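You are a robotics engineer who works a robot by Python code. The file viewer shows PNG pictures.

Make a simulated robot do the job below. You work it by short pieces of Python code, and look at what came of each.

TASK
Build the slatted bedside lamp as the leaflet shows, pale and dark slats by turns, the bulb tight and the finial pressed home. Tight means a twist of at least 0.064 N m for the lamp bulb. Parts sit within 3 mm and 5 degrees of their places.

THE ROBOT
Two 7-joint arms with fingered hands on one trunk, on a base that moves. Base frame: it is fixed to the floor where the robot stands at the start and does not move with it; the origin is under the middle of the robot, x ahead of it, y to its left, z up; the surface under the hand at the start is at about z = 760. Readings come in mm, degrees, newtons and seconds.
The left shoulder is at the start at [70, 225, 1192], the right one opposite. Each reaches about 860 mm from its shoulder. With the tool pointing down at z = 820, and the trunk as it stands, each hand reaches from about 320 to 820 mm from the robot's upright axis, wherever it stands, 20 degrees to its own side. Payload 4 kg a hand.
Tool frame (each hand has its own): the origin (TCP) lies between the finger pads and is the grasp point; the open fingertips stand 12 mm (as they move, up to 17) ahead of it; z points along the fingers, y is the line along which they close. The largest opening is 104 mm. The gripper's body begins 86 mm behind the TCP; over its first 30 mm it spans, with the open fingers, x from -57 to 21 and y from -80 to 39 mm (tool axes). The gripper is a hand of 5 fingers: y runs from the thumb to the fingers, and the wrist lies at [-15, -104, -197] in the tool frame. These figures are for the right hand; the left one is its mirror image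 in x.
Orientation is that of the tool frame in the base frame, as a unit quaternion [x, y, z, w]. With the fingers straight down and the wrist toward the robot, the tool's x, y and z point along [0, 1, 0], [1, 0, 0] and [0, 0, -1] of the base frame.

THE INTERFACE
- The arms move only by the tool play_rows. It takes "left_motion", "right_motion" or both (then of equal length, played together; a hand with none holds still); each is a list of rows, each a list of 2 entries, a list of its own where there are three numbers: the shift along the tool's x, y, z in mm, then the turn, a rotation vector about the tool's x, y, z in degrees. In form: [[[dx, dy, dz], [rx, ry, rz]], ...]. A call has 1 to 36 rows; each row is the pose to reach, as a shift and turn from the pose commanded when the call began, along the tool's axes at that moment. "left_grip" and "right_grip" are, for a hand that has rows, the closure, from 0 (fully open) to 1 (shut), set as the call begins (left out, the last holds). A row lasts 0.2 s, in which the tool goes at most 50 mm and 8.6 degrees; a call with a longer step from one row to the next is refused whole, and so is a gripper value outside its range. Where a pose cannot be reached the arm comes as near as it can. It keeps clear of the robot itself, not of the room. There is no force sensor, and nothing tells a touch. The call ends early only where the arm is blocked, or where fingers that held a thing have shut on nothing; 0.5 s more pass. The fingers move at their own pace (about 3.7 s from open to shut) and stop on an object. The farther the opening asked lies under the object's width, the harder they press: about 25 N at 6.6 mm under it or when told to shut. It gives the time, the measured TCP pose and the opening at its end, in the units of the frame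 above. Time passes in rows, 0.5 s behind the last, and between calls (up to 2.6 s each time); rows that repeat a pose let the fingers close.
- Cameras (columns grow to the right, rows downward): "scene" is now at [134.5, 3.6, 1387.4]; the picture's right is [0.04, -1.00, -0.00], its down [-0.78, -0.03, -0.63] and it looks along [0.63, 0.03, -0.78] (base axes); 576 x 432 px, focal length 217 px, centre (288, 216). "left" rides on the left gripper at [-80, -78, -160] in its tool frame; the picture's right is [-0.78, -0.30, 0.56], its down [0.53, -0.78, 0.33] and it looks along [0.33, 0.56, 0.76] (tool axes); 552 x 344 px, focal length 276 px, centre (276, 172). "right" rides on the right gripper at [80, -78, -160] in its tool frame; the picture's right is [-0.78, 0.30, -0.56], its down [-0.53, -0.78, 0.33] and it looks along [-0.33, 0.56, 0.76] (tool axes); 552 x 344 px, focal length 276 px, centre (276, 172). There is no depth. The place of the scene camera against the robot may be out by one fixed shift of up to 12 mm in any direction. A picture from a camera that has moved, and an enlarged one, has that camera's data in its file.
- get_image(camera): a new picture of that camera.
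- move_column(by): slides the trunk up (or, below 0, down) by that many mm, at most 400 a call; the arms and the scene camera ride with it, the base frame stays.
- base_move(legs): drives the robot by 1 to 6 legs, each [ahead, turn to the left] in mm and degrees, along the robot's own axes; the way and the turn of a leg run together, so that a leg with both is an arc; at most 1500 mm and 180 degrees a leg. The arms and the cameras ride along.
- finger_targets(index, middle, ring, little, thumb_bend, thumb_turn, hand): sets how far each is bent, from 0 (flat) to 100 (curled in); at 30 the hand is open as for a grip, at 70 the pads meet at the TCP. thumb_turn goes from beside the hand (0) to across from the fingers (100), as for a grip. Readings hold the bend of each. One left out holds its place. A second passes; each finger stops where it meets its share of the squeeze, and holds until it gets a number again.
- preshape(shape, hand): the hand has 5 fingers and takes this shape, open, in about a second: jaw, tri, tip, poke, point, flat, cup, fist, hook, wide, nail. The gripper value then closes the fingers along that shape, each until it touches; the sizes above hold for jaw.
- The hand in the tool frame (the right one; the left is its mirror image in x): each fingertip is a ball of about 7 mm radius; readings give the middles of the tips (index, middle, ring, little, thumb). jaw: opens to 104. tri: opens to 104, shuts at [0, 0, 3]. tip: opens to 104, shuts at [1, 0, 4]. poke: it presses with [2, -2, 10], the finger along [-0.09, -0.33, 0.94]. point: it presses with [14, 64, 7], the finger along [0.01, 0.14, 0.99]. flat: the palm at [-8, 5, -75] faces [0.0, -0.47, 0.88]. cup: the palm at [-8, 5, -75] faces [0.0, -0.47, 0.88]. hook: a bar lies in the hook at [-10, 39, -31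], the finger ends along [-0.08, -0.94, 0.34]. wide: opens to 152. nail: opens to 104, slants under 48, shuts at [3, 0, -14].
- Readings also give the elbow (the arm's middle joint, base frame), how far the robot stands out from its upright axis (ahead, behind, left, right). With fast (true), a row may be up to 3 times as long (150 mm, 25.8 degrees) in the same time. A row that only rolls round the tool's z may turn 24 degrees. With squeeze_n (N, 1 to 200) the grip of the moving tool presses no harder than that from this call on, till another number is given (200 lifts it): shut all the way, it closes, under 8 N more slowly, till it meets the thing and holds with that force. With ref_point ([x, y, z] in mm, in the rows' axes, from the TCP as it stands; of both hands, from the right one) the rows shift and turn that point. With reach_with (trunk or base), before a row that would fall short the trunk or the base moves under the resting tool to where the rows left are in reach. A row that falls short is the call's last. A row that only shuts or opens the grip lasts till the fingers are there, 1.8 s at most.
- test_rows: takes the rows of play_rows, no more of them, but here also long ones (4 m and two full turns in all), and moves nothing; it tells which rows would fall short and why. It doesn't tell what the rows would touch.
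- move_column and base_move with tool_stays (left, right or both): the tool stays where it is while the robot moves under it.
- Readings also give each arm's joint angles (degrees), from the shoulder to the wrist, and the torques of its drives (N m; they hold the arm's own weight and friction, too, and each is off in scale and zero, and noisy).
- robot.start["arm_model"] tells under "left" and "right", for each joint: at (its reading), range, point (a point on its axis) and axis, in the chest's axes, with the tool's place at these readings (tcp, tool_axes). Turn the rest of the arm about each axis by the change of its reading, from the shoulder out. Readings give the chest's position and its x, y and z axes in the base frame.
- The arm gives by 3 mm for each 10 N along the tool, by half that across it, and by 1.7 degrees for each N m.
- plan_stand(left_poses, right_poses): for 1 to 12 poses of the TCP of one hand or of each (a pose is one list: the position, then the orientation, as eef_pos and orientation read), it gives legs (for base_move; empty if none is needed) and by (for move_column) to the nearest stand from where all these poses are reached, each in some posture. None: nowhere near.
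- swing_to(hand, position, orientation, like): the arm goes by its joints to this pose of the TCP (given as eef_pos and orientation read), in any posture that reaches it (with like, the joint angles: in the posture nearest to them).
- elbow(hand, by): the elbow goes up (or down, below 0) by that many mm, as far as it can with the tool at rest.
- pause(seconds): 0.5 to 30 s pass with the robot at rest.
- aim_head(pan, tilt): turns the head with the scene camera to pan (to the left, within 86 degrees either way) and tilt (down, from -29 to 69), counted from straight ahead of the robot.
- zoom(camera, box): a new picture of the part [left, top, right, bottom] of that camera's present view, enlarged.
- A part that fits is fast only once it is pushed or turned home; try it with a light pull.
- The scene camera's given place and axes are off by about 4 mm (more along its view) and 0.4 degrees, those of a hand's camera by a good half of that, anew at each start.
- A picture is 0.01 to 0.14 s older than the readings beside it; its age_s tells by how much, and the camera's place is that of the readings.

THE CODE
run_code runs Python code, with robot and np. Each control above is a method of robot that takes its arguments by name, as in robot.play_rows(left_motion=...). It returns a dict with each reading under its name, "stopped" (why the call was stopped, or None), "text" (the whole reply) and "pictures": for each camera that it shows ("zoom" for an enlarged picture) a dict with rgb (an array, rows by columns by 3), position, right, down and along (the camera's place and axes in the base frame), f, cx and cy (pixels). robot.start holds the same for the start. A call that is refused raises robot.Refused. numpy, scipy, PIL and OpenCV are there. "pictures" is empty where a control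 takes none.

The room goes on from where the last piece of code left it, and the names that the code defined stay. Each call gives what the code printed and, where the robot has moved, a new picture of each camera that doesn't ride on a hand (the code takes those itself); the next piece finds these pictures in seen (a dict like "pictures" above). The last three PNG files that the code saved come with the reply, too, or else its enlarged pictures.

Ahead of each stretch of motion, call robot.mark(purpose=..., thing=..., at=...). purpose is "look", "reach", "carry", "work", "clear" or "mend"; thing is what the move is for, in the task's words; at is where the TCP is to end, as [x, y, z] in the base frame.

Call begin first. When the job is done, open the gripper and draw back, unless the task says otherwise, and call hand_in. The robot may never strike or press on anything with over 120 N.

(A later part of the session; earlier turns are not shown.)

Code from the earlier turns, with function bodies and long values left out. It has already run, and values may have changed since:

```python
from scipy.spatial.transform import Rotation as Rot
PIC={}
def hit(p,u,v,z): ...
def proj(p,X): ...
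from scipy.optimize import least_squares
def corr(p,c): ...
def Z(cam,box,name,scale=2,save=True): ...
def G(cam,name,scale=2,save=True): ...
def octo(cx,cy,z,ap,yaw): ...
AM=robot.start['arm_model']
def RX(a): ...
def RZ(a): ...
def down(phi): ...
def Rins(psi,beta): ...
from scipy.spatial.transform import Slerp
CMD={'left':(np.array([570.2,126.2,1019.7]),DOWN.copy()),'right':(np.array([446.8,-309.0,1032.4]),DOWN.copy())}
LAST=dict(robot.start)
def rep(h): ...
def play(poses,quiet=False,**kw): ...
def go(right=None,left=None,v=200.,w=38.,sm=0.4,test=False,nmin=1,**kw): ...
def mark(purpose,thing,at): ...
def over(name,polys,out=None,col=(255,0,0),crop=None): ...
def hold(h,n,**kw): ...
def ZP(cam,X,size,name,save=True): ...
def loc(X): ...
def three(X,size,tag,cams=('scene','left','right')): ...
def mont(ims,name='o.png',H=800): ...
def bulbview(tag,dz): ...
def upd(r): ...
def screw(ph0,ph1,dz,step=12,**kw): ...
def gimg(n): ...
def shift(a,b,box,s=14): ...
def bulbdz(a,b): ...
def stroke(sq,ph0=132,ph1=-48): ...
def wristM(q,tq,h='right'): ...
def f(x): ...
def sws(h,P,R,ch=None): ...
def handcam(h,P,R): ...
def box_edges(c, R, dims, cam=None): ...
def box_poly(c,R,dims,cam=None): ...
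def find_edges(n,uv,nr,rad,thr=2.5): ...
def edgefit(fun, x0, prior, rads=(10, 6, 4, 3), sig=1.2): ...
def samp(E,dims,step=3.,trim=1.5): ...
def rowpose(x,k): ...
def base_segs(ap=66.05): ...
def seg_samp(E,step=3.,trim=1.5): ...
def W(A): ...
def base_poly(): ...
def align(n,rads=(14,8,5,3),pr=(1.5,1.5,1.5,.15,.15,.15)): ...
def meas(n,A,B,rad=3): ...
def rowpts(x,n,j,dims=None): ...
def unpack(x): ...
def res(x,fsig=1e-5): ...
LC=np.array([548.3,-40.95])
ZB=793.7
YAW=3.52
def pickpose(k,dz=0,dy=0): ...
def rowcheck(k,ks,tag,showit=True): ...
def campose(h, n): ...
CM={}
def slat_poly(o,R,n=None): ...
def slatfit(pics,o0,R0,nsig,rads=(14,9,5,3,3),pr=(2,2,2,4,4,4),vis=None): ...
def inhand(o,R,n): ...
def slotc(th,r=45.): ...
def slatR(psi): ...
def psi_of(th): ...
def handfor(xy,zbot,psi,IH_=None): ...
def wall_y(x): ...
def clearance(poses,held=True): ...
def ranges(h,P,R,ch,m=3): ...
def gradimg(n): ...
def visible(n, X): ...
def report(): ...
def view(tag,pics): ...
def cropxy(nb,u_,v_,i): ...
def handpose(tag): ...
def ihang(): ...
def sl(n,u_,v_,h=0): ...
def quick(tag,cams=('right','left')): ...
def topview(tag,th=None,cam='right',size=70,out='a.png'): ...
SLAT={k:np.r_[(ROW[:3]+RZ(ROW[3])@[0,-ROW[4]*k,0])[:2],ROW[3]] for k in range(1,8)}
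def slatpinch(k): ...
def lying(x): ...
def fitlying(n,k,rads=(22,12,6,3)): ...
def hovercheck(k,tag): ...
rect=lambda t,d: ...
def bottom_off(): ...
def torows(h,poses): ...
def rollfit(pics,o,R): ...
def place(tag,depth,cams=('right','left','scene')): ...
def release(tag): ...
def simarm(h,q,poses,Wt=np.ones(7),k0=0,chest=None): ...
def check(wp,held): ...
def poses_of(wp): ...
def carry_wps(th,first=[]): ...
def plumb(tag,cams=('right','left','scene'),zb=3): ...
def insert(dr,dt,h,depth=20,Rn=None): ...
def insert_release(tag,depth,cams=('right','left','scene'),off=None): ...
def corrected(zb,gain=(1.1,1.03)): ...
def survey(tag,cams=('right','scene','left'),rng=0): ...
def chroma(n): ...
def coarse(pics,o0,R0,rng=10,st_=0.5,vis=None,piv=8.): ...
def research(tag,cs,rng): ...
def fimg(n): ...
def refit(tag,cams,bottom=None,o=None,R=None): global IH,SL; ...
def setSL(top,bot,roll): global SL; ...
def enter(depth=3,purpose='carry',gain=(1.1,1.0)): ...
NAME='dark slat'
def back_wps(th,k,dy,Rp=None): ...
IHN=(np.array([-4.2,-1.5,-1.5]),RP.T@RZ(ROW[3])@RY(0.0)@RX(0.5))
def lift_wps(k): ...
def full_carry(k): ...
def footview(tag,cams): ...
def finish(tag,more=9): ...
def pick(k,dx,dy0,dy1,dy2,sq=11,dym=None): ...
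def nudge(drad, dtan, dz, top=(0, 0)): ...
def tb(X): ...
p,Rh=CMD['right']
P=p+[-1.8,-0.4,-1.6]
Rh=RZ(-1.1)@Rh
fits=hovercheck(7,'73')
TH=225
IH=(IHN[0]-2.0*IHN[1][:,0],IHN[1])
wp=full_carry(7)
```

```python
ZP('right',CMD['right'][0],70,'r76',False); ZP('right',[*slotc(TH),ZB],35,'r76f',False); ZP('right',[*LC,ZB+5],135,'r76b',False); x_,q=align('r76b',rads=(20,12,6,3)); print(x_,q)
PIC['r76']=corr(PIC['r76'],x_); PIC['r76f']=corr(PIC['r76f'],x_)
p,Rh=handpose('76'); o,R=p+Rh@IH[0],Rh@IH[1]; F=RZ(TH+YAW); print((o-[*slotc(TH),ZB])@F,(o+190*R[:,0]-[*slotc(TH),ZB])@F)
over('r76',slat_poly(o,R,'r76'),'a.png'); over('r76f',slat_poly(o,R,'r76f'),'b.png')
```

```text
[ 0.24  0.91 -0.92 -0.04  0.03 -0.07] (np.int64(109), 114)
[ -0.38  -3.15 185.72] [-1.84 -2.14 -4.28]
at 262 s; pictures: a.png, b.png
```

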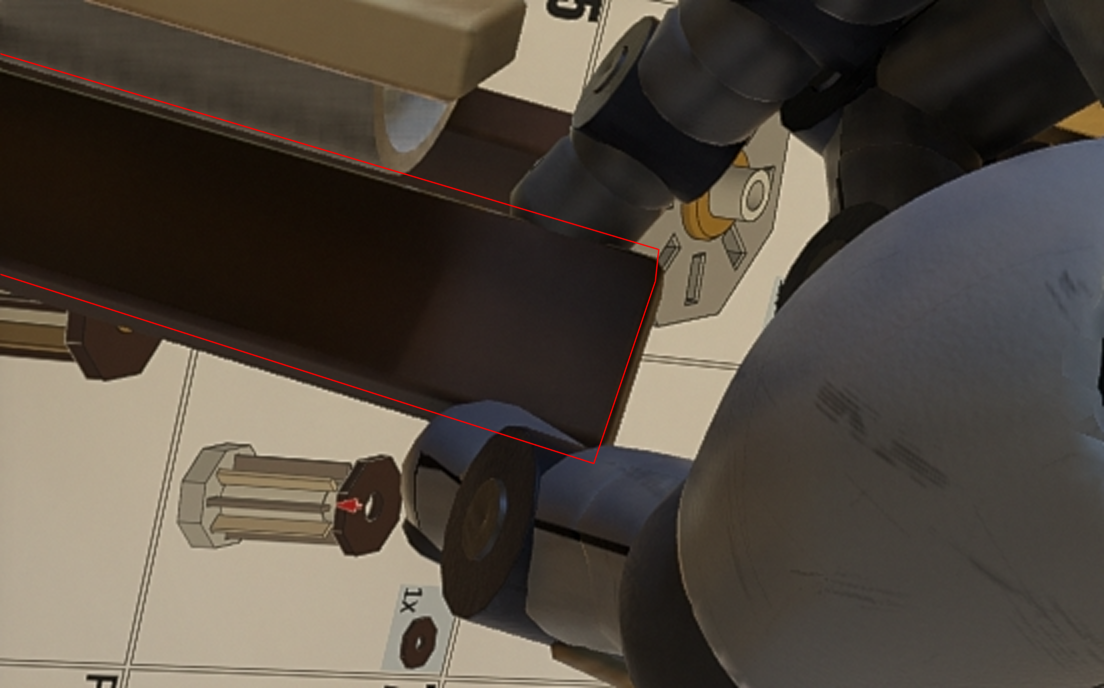

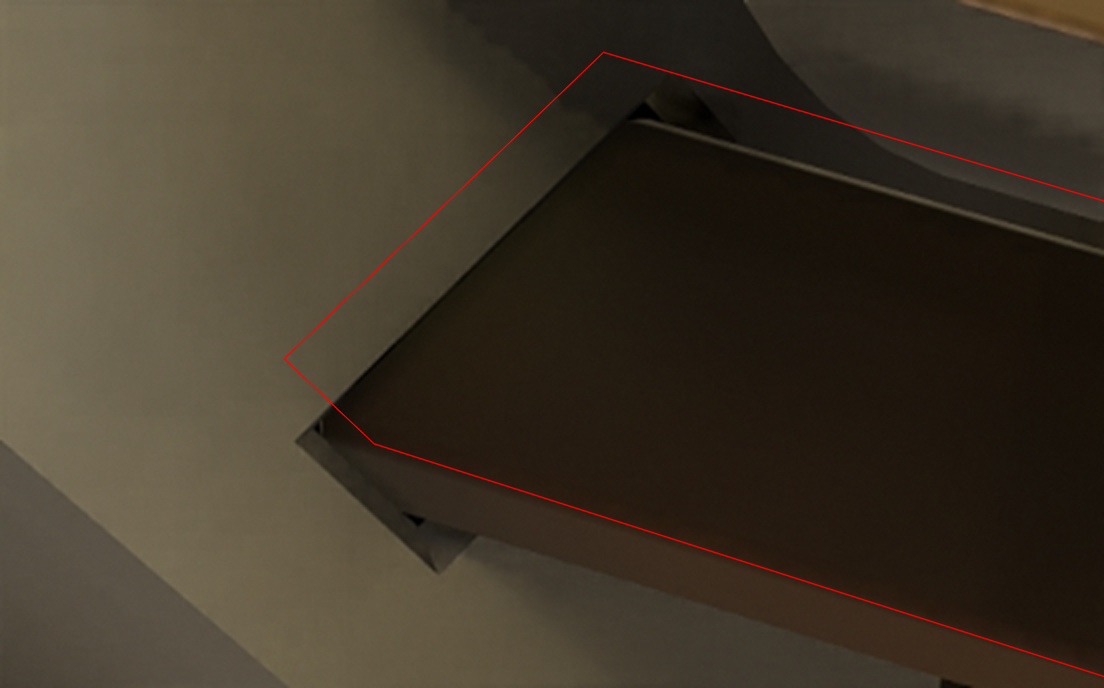

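```python
P=CMD['right'][0]+RZ(TH+YAW)@[-0.3,2.0,-10]; mark('carry',NAME,P); go(right=[(P,None)],v=30,sm=0.2)
ZP('right',CMD['right'][0],70,'r77',False); p,Rh=handpose('77'); o,R=p+Rh@IH[0],Rh@IH[1]; over('r77',slat_poly(o,R,'r77'),'b.png'); footview('77f',('right',))
```

```text
right t 262.8 pos [520.2, -73.4, 961.0] err [0.78 0.47 0.07] [-0.   -0.17 -0.18] w 15.6 
  q [49.9, 25.2, -98.9, 103.2, -16.9, -78.9, 32.7] elbow [303.1, -347.8, 1177.3] chest 1375.8 out 411.0 
  tq [13.79, 1.06, 4.81, 3.38, -1.24, -0.13, 0.11]
at 263 s; pictures: scene, b.png, a.png
```

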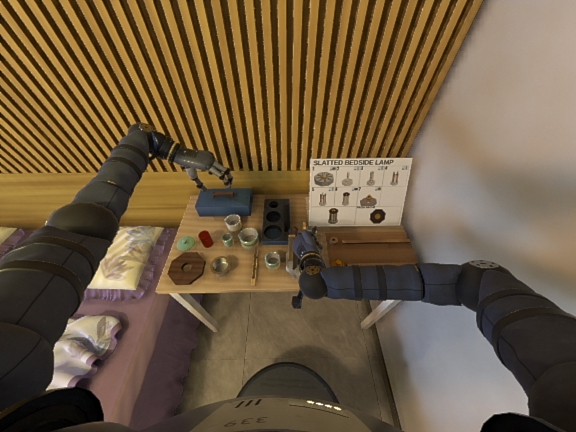

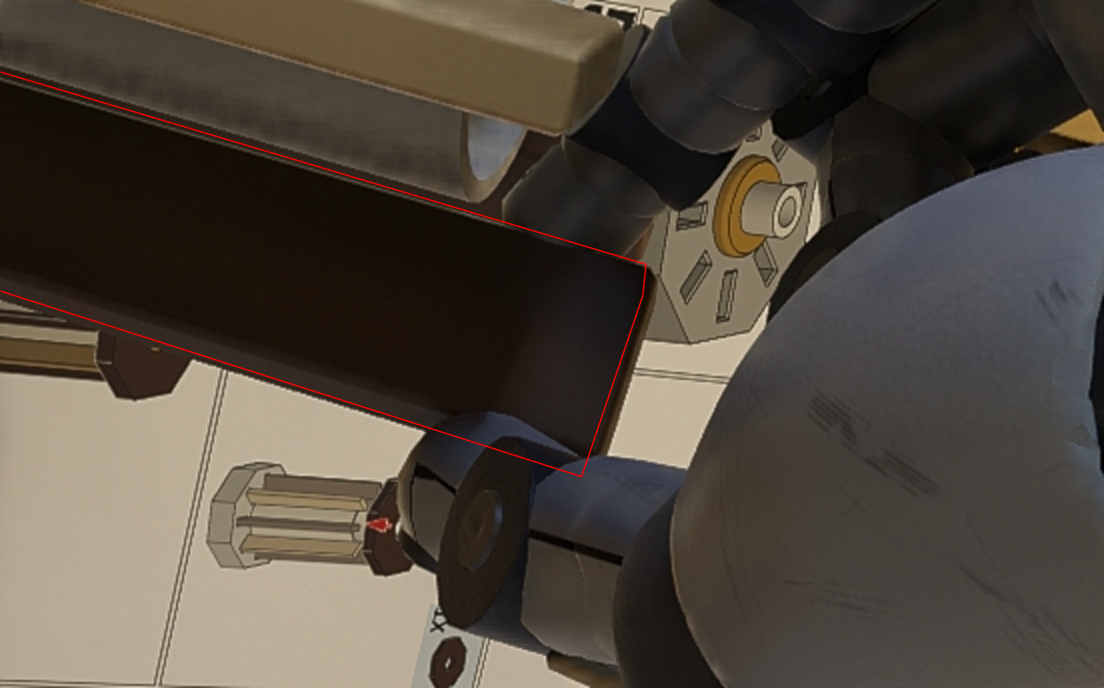

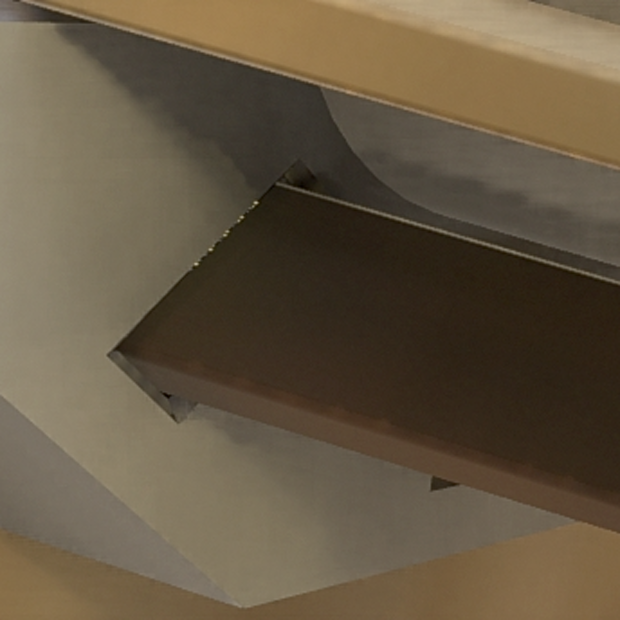

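```python
release('78')
```

```text
[[0.6, 20.5, 4.3], [-9.5, -4.3, -49.0], [-25.0, -6.7, -57.0], [-36.2, -7.9, -61.8], [0.2, -22.1, 3.1]]
at 265 s; pictures: scene, b.png
```

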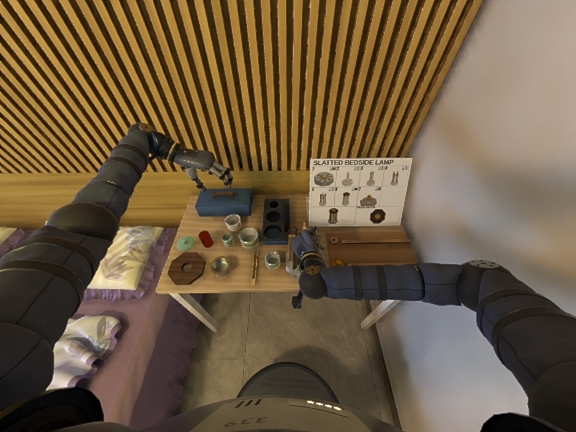

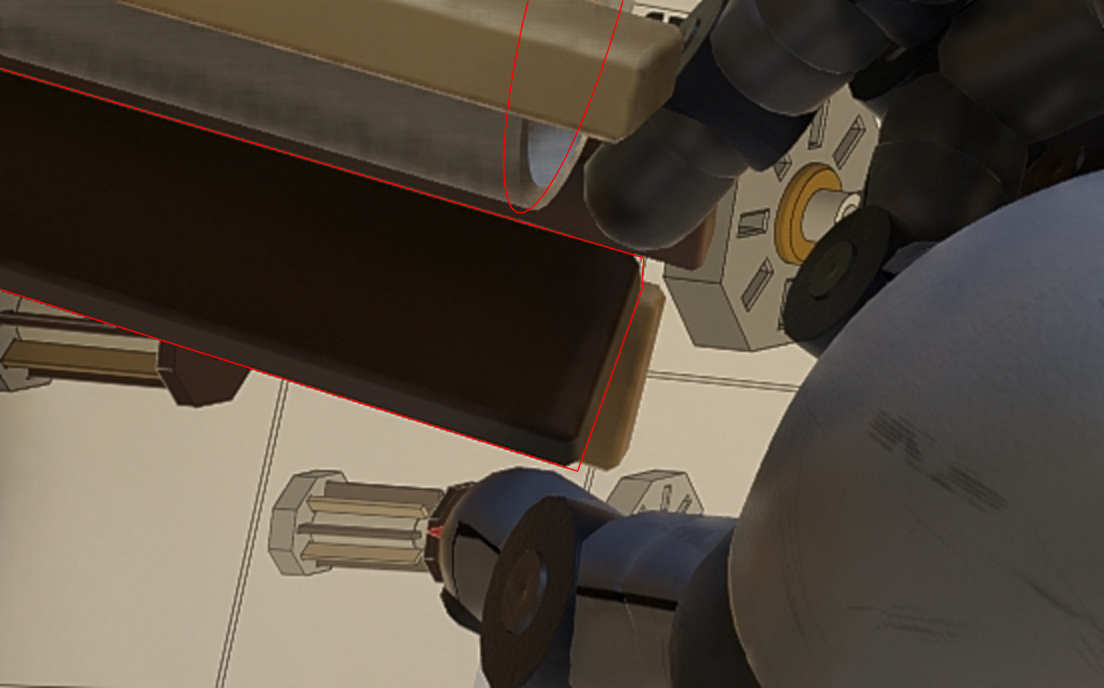

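```python
ZP('scene',[500,420,770],170,'s79'); ZP('scene',[520,380,770],380,'s79w'); G('left','l79')
```

```text
at 265 s; pictures: s79.png, s79w.png, l79.png
```

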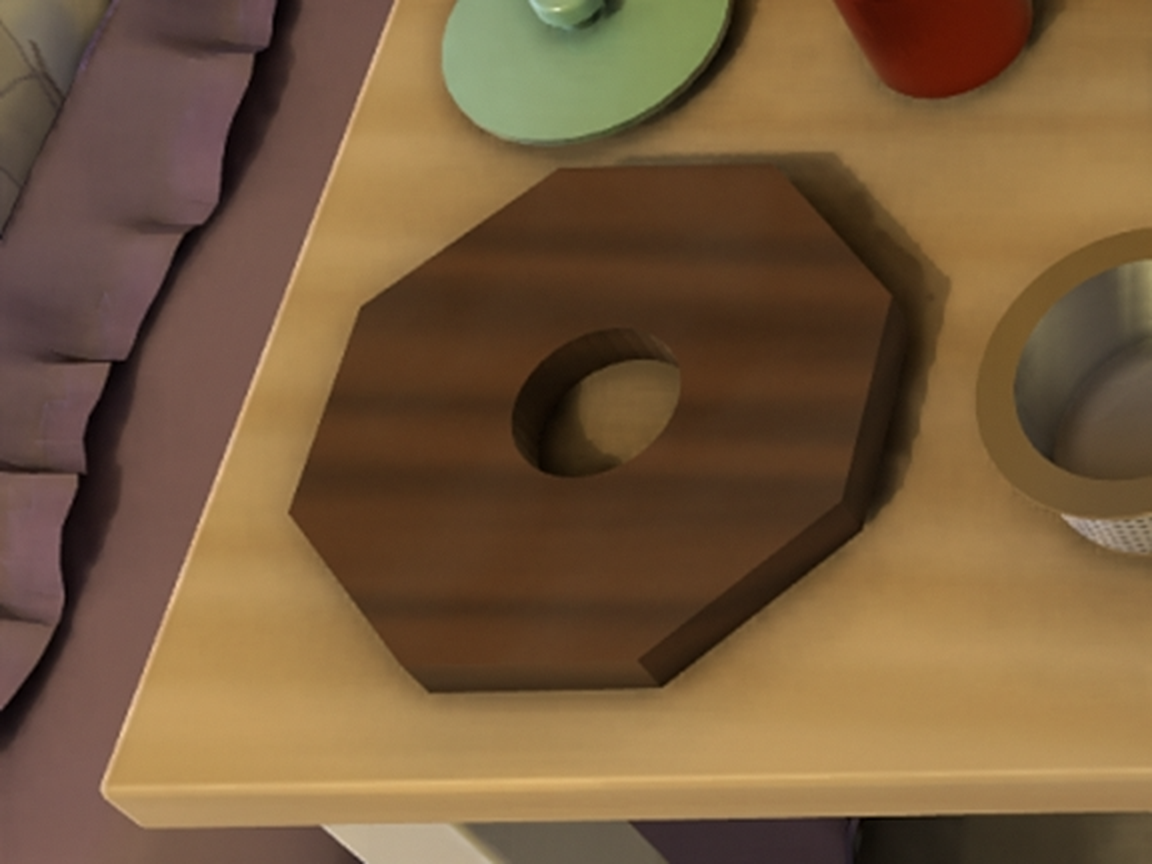

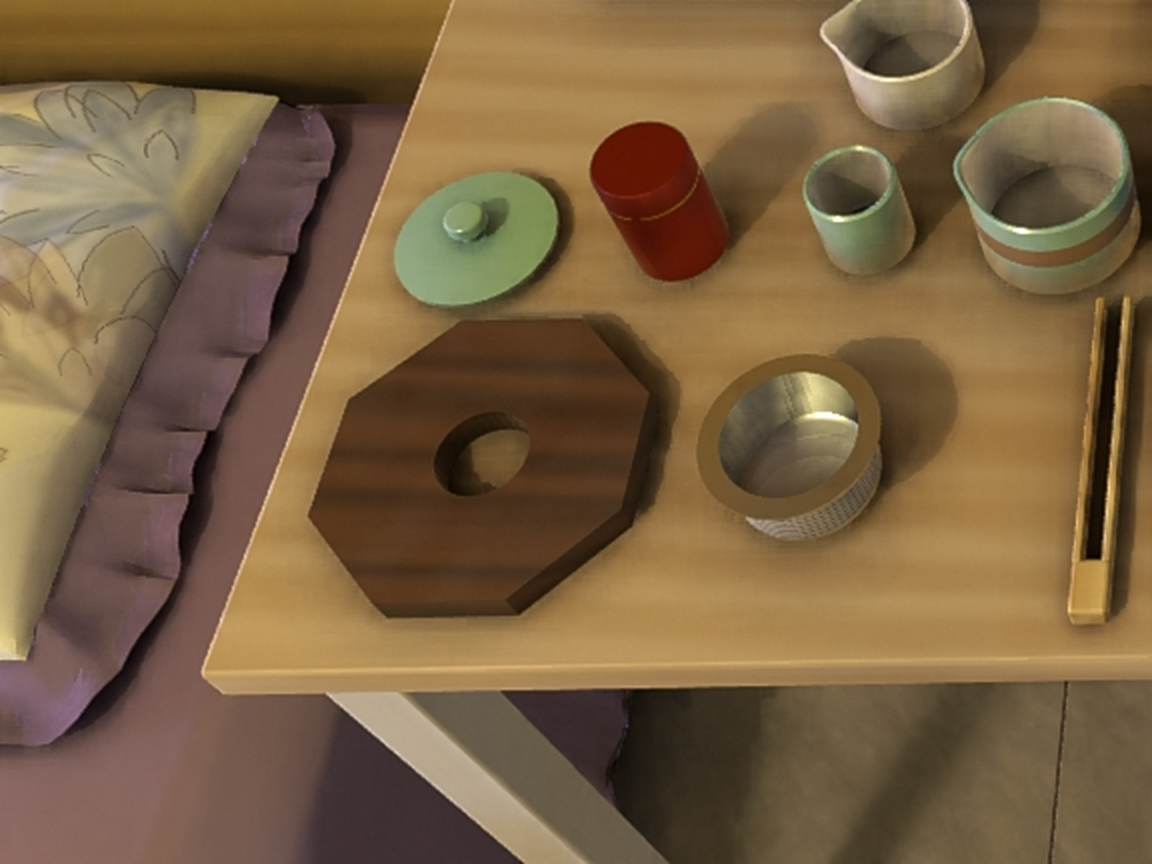

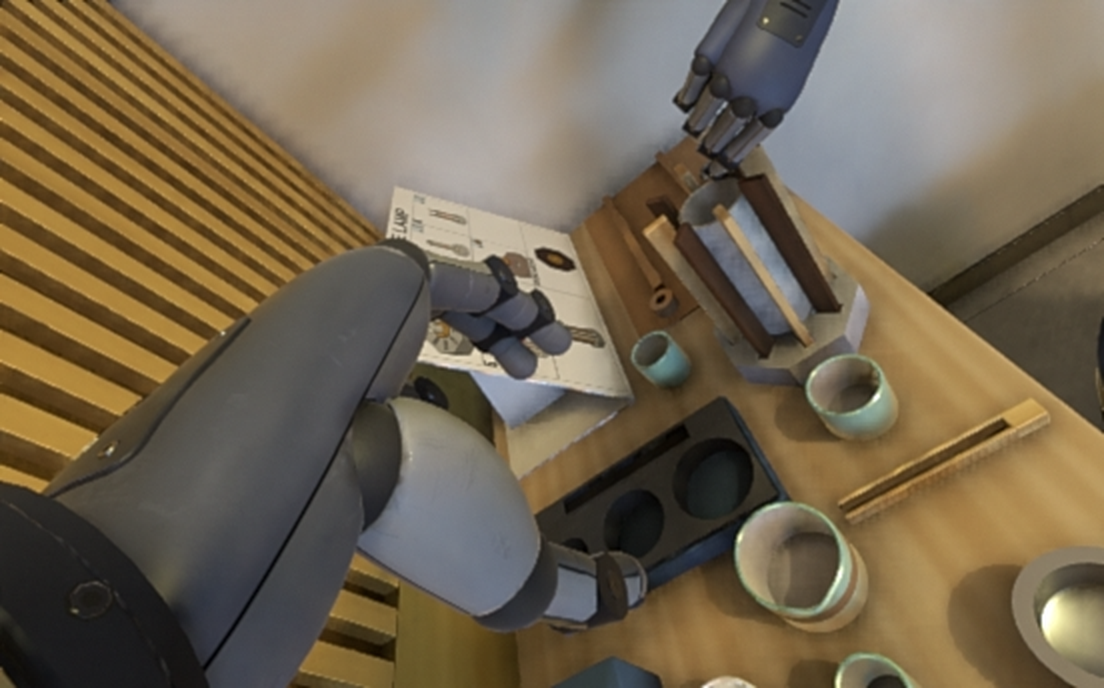

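```python
Z('scene',[330,184,394,232],'s80')
top=[(557,169),(779,167),(890,294),(843,501),(639,659),(403,663),(290,513),(361,308)]
bot=[(862,531),(662,686),(429,692)]
for z in (774,776,778):
    T=np.array([hit('s79',*t,z) for t in top]); c=T.mean(0); print(z,c,np.linalg.norm(T-c,axis=1).round(1)*np.cos(np.pi/8),((np.degrees(np.arctan2(*(T-c)[:,1::-1].T)))%45-22.5).round(1),T[3:6])
print([hit('s79',*b,760.5) for b in bot])
```

```text
774 [506.06 415.18 774.  ] [66.33 65.87 65.69 66.24 65.96 65.69 66.06 66.15] [4.6 2.7 4.6 3.9 4.1 3.8 4.  4.1] [[483.2  347.24 774.  ]
 [442.17 383.2  774.  ]
 [438.74 437.95 774.  ]]
776 [505.12 414.13 776.  ] [66.15 65.69 65.5  66.06 65.87 65.5  65.87 65.96] [4.6 2.7 4.6 3.9 4.1 3.8 4.  4.1] [[482.32 346.36 776.  ]
 [441.39 382.23 776.  ]
 [437.97 436.84 776.  ]]
778 [504.17 413.08 778.  ] [65.96 65.5  65.32 65.87 65.69 65.32 65.69 65.78] [4.6 2.7 4.6 3.9 4.1 3.8 4.  4.1] [[481.44 345.48 778.  ]
 [440.61 381.26 778.  ]
 [437.2  435.73 778.  ]]
[array([481.68, 346.26, 760.5 ]), array([441.17, 382.13, 760.5 ]), array([437.25, 436.66, 760.5 ])]
at 265 s; pictures: s80.png
```

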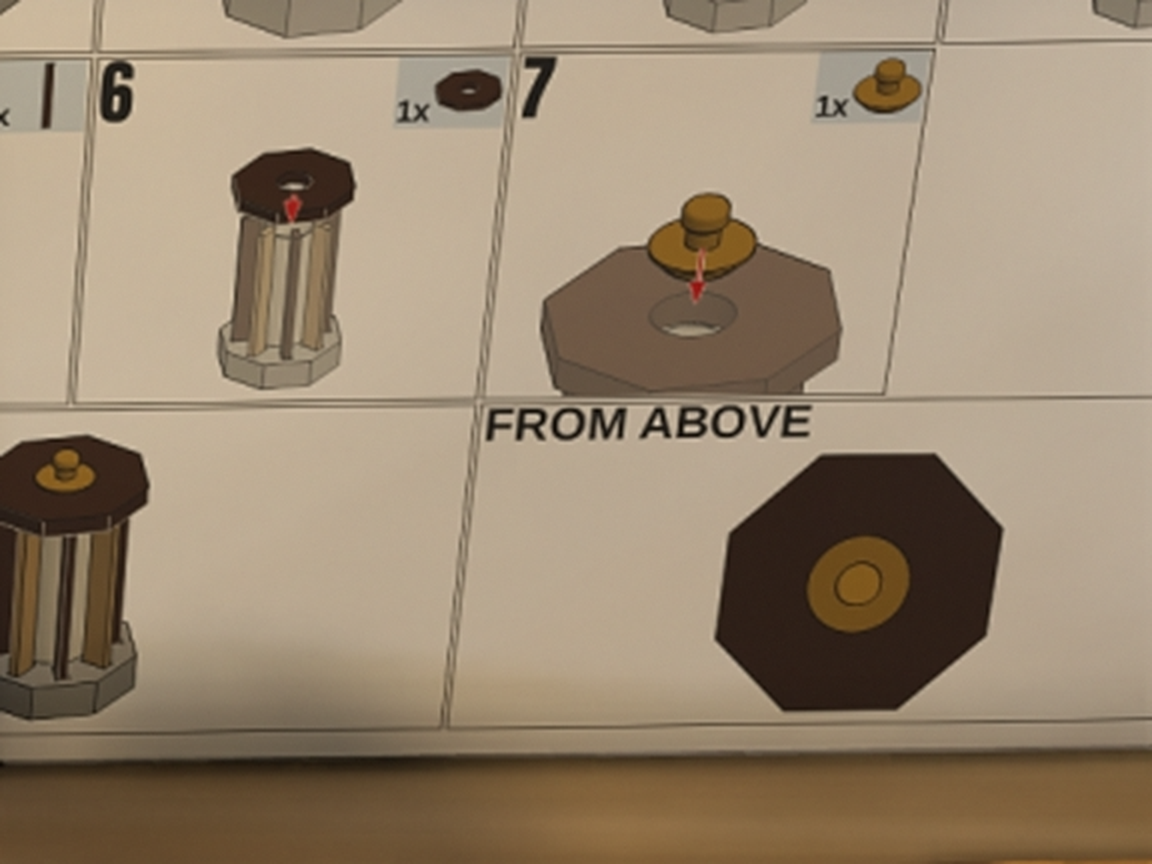

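```python
CAPD=dict(ap=66.,th=16.,rh=19.)
def cap_segs(o,R,cam,D=None):
    # model frame: origin at the middle of the top face, z up; visible edges only
    D=D or CAPD; c=(cam-o)@R; Rr=D['ap']/np.cos(np.pi/8); V=[np.array([Rr*np.cos(a),Rr*np.sin(a),0]) for a in np.radians(22.5+45*np.arange(8))]; dz=np.array([0,0,-D['th']])
    vs=[np.dot(c,[np.cos(a),np.sin(a),0])>D['ap'] for a in np.radians(45*np.arange(8))]; E=[]
    for i in range(8):
        if c[2]>0 or vs[i]: E.append((V[i-1],V[i]))
        if c[2]<-D['th'] or vs[i]: E.append((V[i-1]+dz,V[i]+dz))
        if vs[i] or vs[(i+1)%8]: E.append((V[i],V[i]+dz))
    return E
def cap_poly(o,R,n):
    c=(PIC[n]['position']-o)@R; a=np.linspace(0,2*np.pi,49)
    return [o+np.array(e)@R.T for e in cap_segs(o,R,PIC[n]['position'])]+[o+np.c_[CAPD['rh']*np.cos(a),CAPD['rh']*np.sin(a),0*a-(CAPD['th'] if c[2]<0 else 0)]@R.T]
n='s79'; o0=np.array([504.9,413.9,776.6]); A,B=seg_samp(cap_segs(o0,RZ(4),PIC[n]['position']),2); a=np.linspace(0,2*np.pi,60,endpoint=False)
HA=np.c_[np.cos(a),np.sin(a),0*a]; HB=np.c_[np.cos(a+.02),np.sin(a+.02),0*a]
def fun(x):
    o=np.array([x[0],x[1],760.5+x[4]]); S=np.array([x[3]/66,x[3]/66,x[4]/16]); R=RZ(x[2])
    return {n:(proj(n,o+np.r_[A*S,HA*x[5]]@R.T),proj(n,o+np.r_[B*S,HB*x[5]]@R.T))}
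x0=np.array([504.9,413.9,4,66,16,19]); x,sd,q=edgefit(fun,x0,lambda x:(x-x0)/3,(10,6,3)); print(x,sd,q); CAP0=x
def fitc(n,pts,z):
    X=np.array([hit(n,*p,z)[:2] for p in pts]); s=least_squares(lambda c:np.linalg.norm(X-c[:2],axis=1)-c[2],np.r_[X.mean(0),20]); return s.x.round(1)
print('can bottom',fitc('s79w',[(643,268),(670,280),(700,275),(722,255),(728,235)],760.5))
for z in (800,810,820): print('can top',z,fitc('s79w',[(591,168),(650,122),(699,160),(635,198),(680,183),(615,133)],z))
print('strainer bottom',fitc('s79w',[(760,531),(795,540),(840,528),(872,498),(882,465)],760.5))
for z in (790,800): print('strainer top',z,fitc('s79w',[(698,450),(805,354),(880,420),(770,517),(850,480),(735,383)],z))
print('lid',fitc('s79w',[(394,255),(500,172),(558,222),(455,305),(530,275)],766))
print(LAST['left_fingertips'],LAST['left_joint angles'])
over('s79',cap_poly(np.array([x[0],x[1],760.5+x[4]]),RZ(x[2]),'s79'),'a.png')
```

```text
[504.63 413.8    3.94  65.93  16.67  19.82] [0.05 0.05 0.05 0.03 0.1  0.04] (np.int64(360), 364)
can bottom [624.2 363.9  20.9]
can top 800 [644.8 376.3  23.4]
can top 810 [638.1 371.3  23. ]
can top 820 [631.4 366.4  22.7]
strainer bottom [510.  275.9  31.5]
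strainer top 790 [513.9 278.8  37.8]
strainer top 800 [508.9 275.2  37.3]
lid [619.7 460.3  37.2]
[[-9.2, 43.4, 4.2], [7.7, 44.2, 4.5], [25.2, -7.9, -56.4], [36.2, -8.9, -62.2], [0.4, -44.7, 3.4]] [62.6, 26.8, -32.1, 34.5, 95.1, -95.7, -92.1]
at 265 s; pictures: a.png
```

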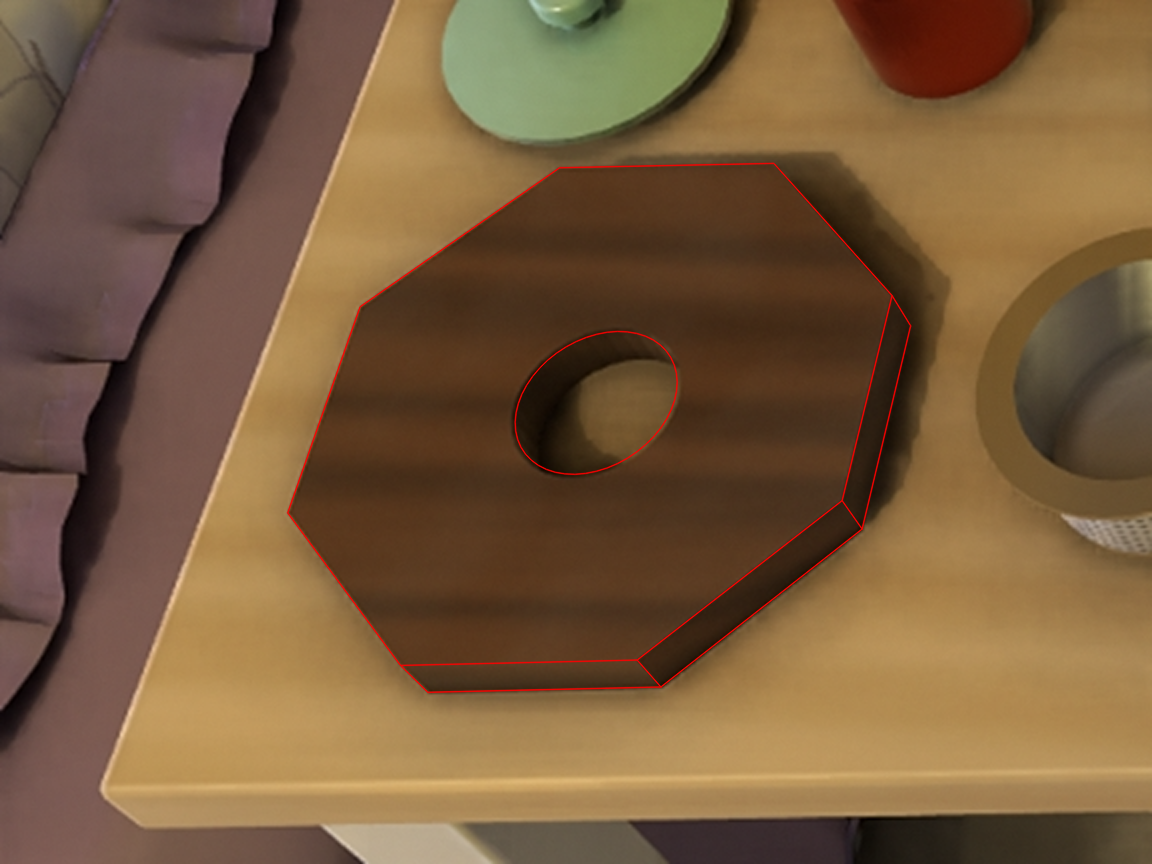

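```python
CAPD.update(ap=66.,th=16.3,rh=19.8)
import cv2
SIL=np.array([(520,380),(585,290),(715,235),(850,315),(1104,470),(1104,688),(790,688),(740,560),(610,600),(480,560),(480,480),(570,480),(590,430)],np.float32)
def camview(h,p,R,X):
    cp=p+R@np.array([80 if h=='right' else -80,-78,-160.]); M=R@CM[h]; L=(X-cp)@M; return np.c_[552+552*L[:,0]/L[:,2],344+552*L[:,1]/L[:,2]],cp
Xs=np.array([v for z in (952,985) for v in octo(*LC,z,66,YAW).values()]); Xb=np.array(list(octo(*LC,ZB,66,YAW).values()))
res=[]
for psi in range(-50,31,10):
  for be in (25,35,45,55):
    for x in (520,550,580):
      for y in (-180,-200,-220):
        for z in (850,870,890):
            p=np.array([x,y,z],float); R=Rins(psi,be); uv,cp=camview('right',p,R,Xs)
            m=min(min(-cv2.pointPolygonTest(SIL,(float(a),float(b)),True),a,1104-a,b,688-b) for a,b in uv)
            ub,_=camview('right',p,R,Xb); nb=sum(0<a<1104 and 0<b<688 for a,b in ub)
            if cp[2]<945: res.append((round(m),psi,be,x,y,z,int(nb),cp.round().tolist()))
for r_ in sorted(res,reverse=True)[:14]: print(r_)
print(CMD['right'][0],LAST['right_joint angles'],AM['right']['range'])
```

```text
(-6, 20, 35, 580, -220, 850, 8, [459.0, -347.0, 935.0])
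(-7, 10, 35, 550, -220, 850, 8, [409.0, -324.0, 935.0])
(-14, 0, 35, 520, -220, 850, 8, [363.0, -298.0, 935.0])
(-18, 0, 45, 550, -200, 850, 8, [380.0, -278.0, 907.0])
(-19, -20, 55, 520, -200, 850, 6, [327.0, -213.0, 876.0])
(-21, 10, 45, 580, -200, 850, 8, [426.0, -306.0, 907.0])
(-21, 0, 55, 550, -220, 850, 7, [373.0, -298.0, 876.0])
(-22, 20, 35, 580, -200, 850, 8, [459.0, -327.0, 935.0])
(-22, 10, 35, 550, -200, 850, 8, [409.0, -304.0, 935.0])
(-23, -10, 55, 520, -220, 850, 6, [332.0, -266.0, 876.0])
(-23, -10, 45, 520, -200, 850, 8, [339.0, -247.0, 907.0])
(-25, 10, 55, 580, -220, 850, 7, [419.0, -328.0, 876.0])
(-26, 0, 35, 520, -200, 850, 8, [363.0, -278.0, 935.0])
(-28, 10, 45, 580, -220, 870, 7, [426.0, -326.0, 927.0])
[519.42 -73.87 960.93] [49.9, 25.2, -98.9, 103.3, -16.8, -79.0, 32.6] [[-66.0, 170.0], [-23.0, 147.0], [-147.0, 147.0], [2.0, 144.0], [-164.0, 164.0], [-115.0, 115.0], [-172.0, 172.0]]
at 265 s; pictures: none, as the robot has not moved
```

```python
PHC=CAP0[2]-45; RC=down(PHC); CO=np.array([CAP0[0],CAP0[1],776.8])
PC=np.r_[CO[:2],772.5]+RC@[0,43.3,0]
lw=[([570,350,930],RX(-5)@down(-55)),(PC+[0,0,70],RC),(PC+[0,0,26],RC,120)]
RW=Rins(-5,40); PW=np.array([532,-212,850.])
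p,Rh=CMD['right']; rw=[(p+[0,0,32],None,120),([522,-150,985],Rins(-30,52)),([528,-205,920],Rins(-15,45)),(PW,RW)]
ps=go(right=rw,left=lw,test=True); print(clearance(ps['right'],False))
o_=simarm('right',LAST['right_joint angles'],ps['right']); print(o_[-1],min(a[1][1] for a in o_))
def line(a,b,n=12): 
    S=Slerp([0,1],Rot.from_matrix([a[1],b[1]])); return [(np.array(a[0])*(1-s)+np.array(b[0])*s,S(s).as_matrix()) for s in np.linspace(0,1,n+1)[1:]]
for ph in (55,70,85):
    a=simarm('right',o_[-1][0],line((PW,RW),([543,-181,790],down(ph)))); b=simarm('right',a[-1][0],line(([543,-181,790],down(ph)),([548,-41,1000],down(ph)))); print(ph,a[-1][0].round(),a[-1][1].round(),b[-1][0].round(),b[-1][1].round())
ol=simarm('left',LAST['left_joint angles'],ps['left']); print('L',[a[0].round().tolist() for a in ol[::3]],ol[-1])
b=simarm('left',ol[-1][0],line((PC,RC),(np.r_[LC,975]+RC@[0,43.3,0],RC))); print([a[0].round().tolist() for a in b[::3]],b[-1],AM['left']['range'])
print(camview('right',PW,RW,Xs)[0].round().T)
```

```text
12 every row is in reach
left fingertips at the last pose, as now bent (base frame): [[565.0, 349.0, 795.0], [577.0, 362.0, 795.0], [549.0, 408.0, 855.0], [555.0, 417.0, 861.0], [504.0, 414.0, 796.0]]
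right fingertips at the last pose, as now bent (base frame): [[536.0, -191.0, 849.0], [507.0, -214.0, 894.0], [513.0, -217.0, 911.0], [519.0, -218.0, 922.0], [531.0, -233.0, 849.0]]
{'lamp': (9, 0), 'base': (88, 11), 'finial': (42, 11), 'cupA': (153, 11), 'cupB': (175, 0), 'holder': (117, 11), 'slat180': (12, 0), 'slat0': (44, 0), 'slat90': (30, 0), 'slat270': (12, 0), 'slat45': (50, 0), 'slat315': (30, 0), 'slat135': (11, 0), 'slat225': (0, 0), 'wall': (183, 11), 'leaf': (217, 11), 'rack': (57, 11)}
(array([ 42.95,  49.36, -90.39,  83.28, -34.81,  -0.25,  39.63]), array([ 226.52, -462.27, 1208.64])) -477.6560613210403
55 [  64.   28. -128.   58.    1.   12.   78.] [ 333. -366. 1236.] [ 104.   14. -147.   92.   39.   -3.   75.] [ 387. -296. 1437.]
70 [  62.   26. -124.   49.  -10.   27.   76.] [ 334. -353. 1226.] [ 102.   16. -145.   86.   -5.   11.  105.] [ 387. -302. 1426.]
85 [  60.   21. -120.   36.  -18.   43.   69.] [ 336. -327. 1210.] [  96.   19. -136.   78.  -21.   26.  103.] [ 387. -317. 1396.]
L [[61.0, 28.0, -32.0, 37.0, 95.0, -94.0, -91.0], [43.0, 38.0, -29.0, 55.0, 93.0, -78.0, -77.0], [29.0, 42.0, -27.0, 61.0, 87.0, -60.0, -65.0], [22.0, 39.0, -27.0, 54.0, 84.0, -47.0, -66.0]] (array([ 23.74,  35.94, -26.34,  47.69,  85.01, -46.77, -71.54]), array([ 195.87,  411.6 , 1134.95]))
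[[23.0, 34.0, -29.0, 51.0, 81.0, -44.0, -66.0], [23.0, 33.0, -36.0, 72.0, 60.0, -44.0, -33.0], [27.0, 24.0, -39.0, 81.0, 42.0, -53.0, -13.0], [33.0, 11.0, -43.0, 80.0, 31.0, -61.0, -2.0]] (array([ 38.38,   1.35, -45.68,  74.9 ,  25.64, -64.72,   3.55]), array([ 285.8 ,  218.55, 1126.88])) [[-66.0, 170.0], [-23.0, 147.0], [-147.0, 147.0], [2.0, 144.0], [-164.0, 164.0], [-115.0, 115.0], [-172.0, 172.0]]
[[ 843.  840.  851.  876.  899.  897.  876.  856.  910.  913.  939.  987. 1021. 1004.  961.  926.]
 [ 207.  285.  304.  220.   52.  -38.    4.  105.  207.  288.  309.  220.   41.  -54.   -6.  100.]]
at 265 s; pictures: scene
```

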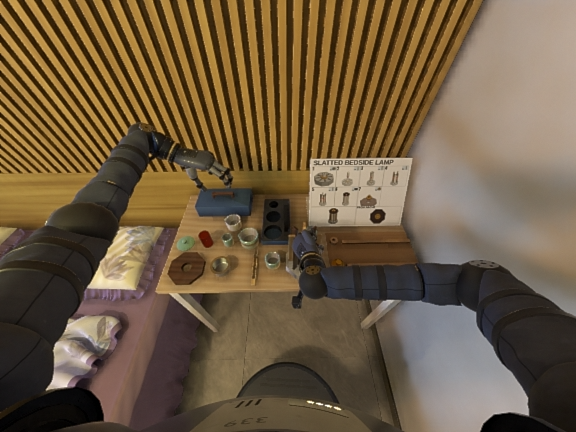

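```python
res=[]; p0,R0=CMD['right']
def rwps(PW,psi,be): return [(p0+[0,0,32],None,120),(np.r_[0.4*p0[:2]+0.6*PW[:2],985],Rins(-41.5*0.7+0.3*psi,55*0.7+0.3*be)),(np.r_[PW[:2]+[0,4],920],Rins(-41.5*0.3+0.7*psi,55*0.3+0.7*be)),(PW,Rins(psi,be))]
Xs=np.array([v for z in (952,980) for v in octo(*LC,z,66,YAW).values()])
for psi in range(-50,1,5):
  for be in (30,40,50,60):
    for x in (460,480,500,520,540):
      for y in (-170,-185,-200,-215):
        for z in (835,850,870):
            p=np.array([x,y,z],float); R=Rins(psi,be); uv,cp=camview('right',p,R,Xs)
            m=min(min(-cv2.pointPolygonTest(SIL,(float(a),float(b)),True),a,1104-a,b,688-b) for a,b in uv)
            if m>-25 and cp[2]<950:
                ub,_=camview('right',p,R,Xb); nb=sum(0<a<1104 and 0<b<688 for a,b in ub)
                o_=simarm('right',LAST['right_joint angles'],line((p0,R0),(p,R),5))
                res.append((round(o_[-1][1][1]),round(m),psi,be,x,y,z,int(nb),cp.round().tolist()))
for r_ in sorted([r for r in res if r[0]>-450],key=lambda r:-r[1])[:25]: print(r_)
```

```text
(-432, -5, -30, 60, 460, -215, 835, 6, [266.0, -193.0, 846.0])
(-441, -6, -30, 50, 460, -200, 835, 7, [270.0, -181.0, 877.0])
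(-444, -6, -25, 50, 480, -200, 835, 6, [289.0, -197.0, 877.0])
(-414, -8, -35, 60, 460, -200, 835, 5, [269.0, -161.0, 846.0])
(-448, -8, -30, 50, 460, -200, 850, 6, [270.0, -181.0, 892.0])
(-445, -10, -20, 50, 500, -200, 835, 6, [310.0, -214.0, 877.0])
(-432, -11, -25, 60, 500, -215, 835, 5, [305.0, -210.0, 846.0])
(-445, -11, -15, 50, 520, -200, 835, 6, [332.0, -230.0, 877.0])
(-428, -12, -30, 50, 480, -185, 835, 6, [290.0, -166.0, 877.0])
(-440, -12, -30, 60, 460, -215, 850, 6, [266.0, -193.0, 861.0])
(-437, -12, -10, 60, 540, -215, 835, 6, [351.0, -261.0, 846.0])
(-437, -13, -30, 40, 460, -170, 835, 8, [279.0, -155.0, 906.0])
(-394, -14, -40, 60, 460, -185, 835, 5, [273.0, -130.0, 846.0])
(-436, -14, -25, 60, 480, -215, 835, 6, [285.0, -210.0, 846.0])
(-422, -15, -35, 60, 460, -200, 850, 5, [269.0, -161.0, 861.0])
(-424, -16, -35, 50, 460, -185, 835, 7, [273.0, -149.0, 877.0])
(-428, -16, -30, 60, 480, -215, 835, 5, [286.0, -193.0, 846.0])
(-439, -16, 0, 30, 520, -185, 835, 8, [371.0, -263.0, 934.0])
(-430, -17, -35, 50, 460, -185, 850, 7, [273.0, -149.0, 892.0])
(-405, -18, -40, 50, 460, -170, 835, 7, [277.0, -118.0, 877.0])
(-431, -18, -25, 50, 500, -185, 835, 6, [309.0, -182.0, 877.0])
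(-440, -18, -25, 60, 500, -215, 850, 5, [305.0, -210.0, 861.0])
(-442, -18, -20, 60, 520, -215, 850, 5, [326.0, -227.0, 861.0])
(-439, -18, -15, 60, 520, -215, 835, 6, [327.0, -244.0, 846.0])
(-446, -18, -5, 50, 540, -200, 835, 7, [360.0, -263.0, 877.0])
at 265 s; pictures: none, as the robot has not moved
```

```python
PW=np.array([520,-190,832.]); RW=Rins(-8,42); rw=rwps(PW,-8,42)
rw[1]=([520,-140,990],Rins(-36,50)); rw[2]=([520,-180,925],Rins(-25,45))
ps=go(right=rw,left=lw,v=180,test=True); print(clearance(ps['right'],False))
o_=simarm('right',LAST['right_joint angles'],ps['right']); print(o_[-1],[round(a[1][1]) for a in o_]); print(np.array([a[0] for a in ps['right']]).round().T); print(np.array([a[0] for a in ps['left']]).round().T)
print(camview('right',PW,RW,Xs)[0].round().T)
```

```text
13 every row is in reach
left fingertips at the last pose, as now bent (base frame): [[565.0, 349.0, 795.0], [577.0, 362.0, 795.0], [549.0, 408.0, 855.0], [555.0, 417.0, 861.0], [504.0, 414.0, 796.0]]
right fingertips at the last pose, as now bent (base frame): [[525.0, -169.0, 831.0], [494.0, -191.0, 875.0], [499.0, -194.0, 893.0], [504.0, -195.0, 904.0], [518.0, -211.0, 831.0]]
{'lamp': (9, 0), 'base': (62, 12), 'finial': (24, 12), 'cupA': (147, 12), 'cupB': (175, 0), 'holder': (117, 12), 'slat180': (12, 0), 'slat0': (44, 0), 'slat90': (30, 0), 'slat270': (12, 0), 'slat45': (50, 0), 'slat315': (30, 0), 'slat135': (11, 0), 'slat225': (0, 0), 'wall': (213, 12), 'leaf': (218, 12), 'rack': (39, 12)}
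(array([ 38.38,  46.25, -88.88,  83.78, -42.58,  -7.89,  45.09]), array([ 220.79, -449.44, 1187.19])) [-349, -351, -363, -386, -414, -437, -452, -460, -462, -460, -455, -451, -449]
[[ 519.  519.  519.  520.  520.  520.  520.  520.  520.  520.  520.  520.  520.]
 [ -74.  -74.  -82. -100. -125. -146. -162. -174. -182. -185. -188. -189. -190.]
 [ 964.  974.  986.  991.  988.  975.  954.  930.  904.  877.  852.  837.  832.]]
[[ 633.  625.  614.  603.  592.  581.  570.  559.  548.  540.  537.  537.  537.]
 [ 254.  266.  283.  300.  317.  333.  349.  362.  374.  383.  385.  385.  385.]
 [1084. 1065. 1038. 1011.  984.  956.  928.  899.  870.  842.  818.  803.  798.]]
[[ 872.  870.  888.  930.  967.  960.  924.  891.  931.  933.  966. 1029. 1079. 1059. 1001.  954.]
 [ 239.  324.  359.  291.  121.    9.   37.  134.  241.  330.  367.  298.  119.    1.   32.  133.]]
at 265 s; pictures: scene
```

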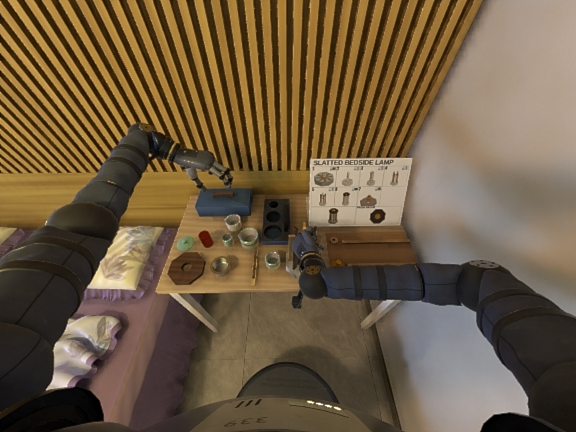

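```python
rw[1]=([520,-138,990],Rins(-41.5,51)); rw[2]=([520,-176,915],Rins(-31,46))
ps=go(right=rw,left=lw,v=180,test=True); o_=simarm('right',LAST['right_joint angles'],ps['right']); e=min(a[1][1] for a in o_); print(e)
assert e>-457
mark('reach','cap',lw[-1][0]); go(right=rw,left=lw,v=180,left_grip=0.44); print(LAST['left_fingertips'])
ZP('left',CO,150,'l81',False); over('l81',cap_poly(CO,RZ(CAP0[2]),'l81'),'a.png'); G('right','r81'); ZP('scene',[*LC,900],190,'s81')
```

```text
13 every row is in reach
left fingertips at the last pose, as now bent (base frame): [[565.0, 349.0, 795.0], [577.0, 362.0, 795.0], [549.0, 408.0, 855.0], [555.0, 417.0, 861.0], [504.0, 414.0, 796.0]]
right fingertips at the last pose, as now bent (base frame): [[525.0, -169.0, 831.0], [494.0, -191.0, 875.0], [499.0, -194.0, 893.0], [504.0, -195.0, 904.0], [518.0, -211.0, 831.0]]
-453.76485039327673
right t 267.6 pos [520.4, -189.2, 832.3] err [0.4 0.8 0.3] [-0.04  0.08  0.12] w 27.6 
  q [39.7, 46.4, -90.6, 84.1, -43.5, -8.5, 46.9] elbow [224.9, -450.4, 1188.7] chest 1375.9 out 518.0 
  tq [12.5, 5.72, 4.34, 2.46, -0.16, -0.27, 0.07]
left t 267.6 pos [537.1, 385.1, 799.0] err [-0.18 -0.26  0.5 ] [ 0.01  0.26 -0.27] w 57.8 
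  q [23.6, 35.9, -25.8, 48.0, 84.5, -47.3, -71.4] elbow [197.4, 409.6, 1134.0] chest 1375.9 out 518.0 
  tq [12.35, 8.1, 4.02, 4.86, 0.52, 0.18, 0.12]
[[-9.6, 35.2, 4.0], [8.3, 35.4, 4.5], [24.6, -6.4, -54.6], [35.9, -7.6, -61.2], [0.1, -36.8, 3.0]]
at 268 s; pictures: scene, a.png, r81.png, s81.png
```

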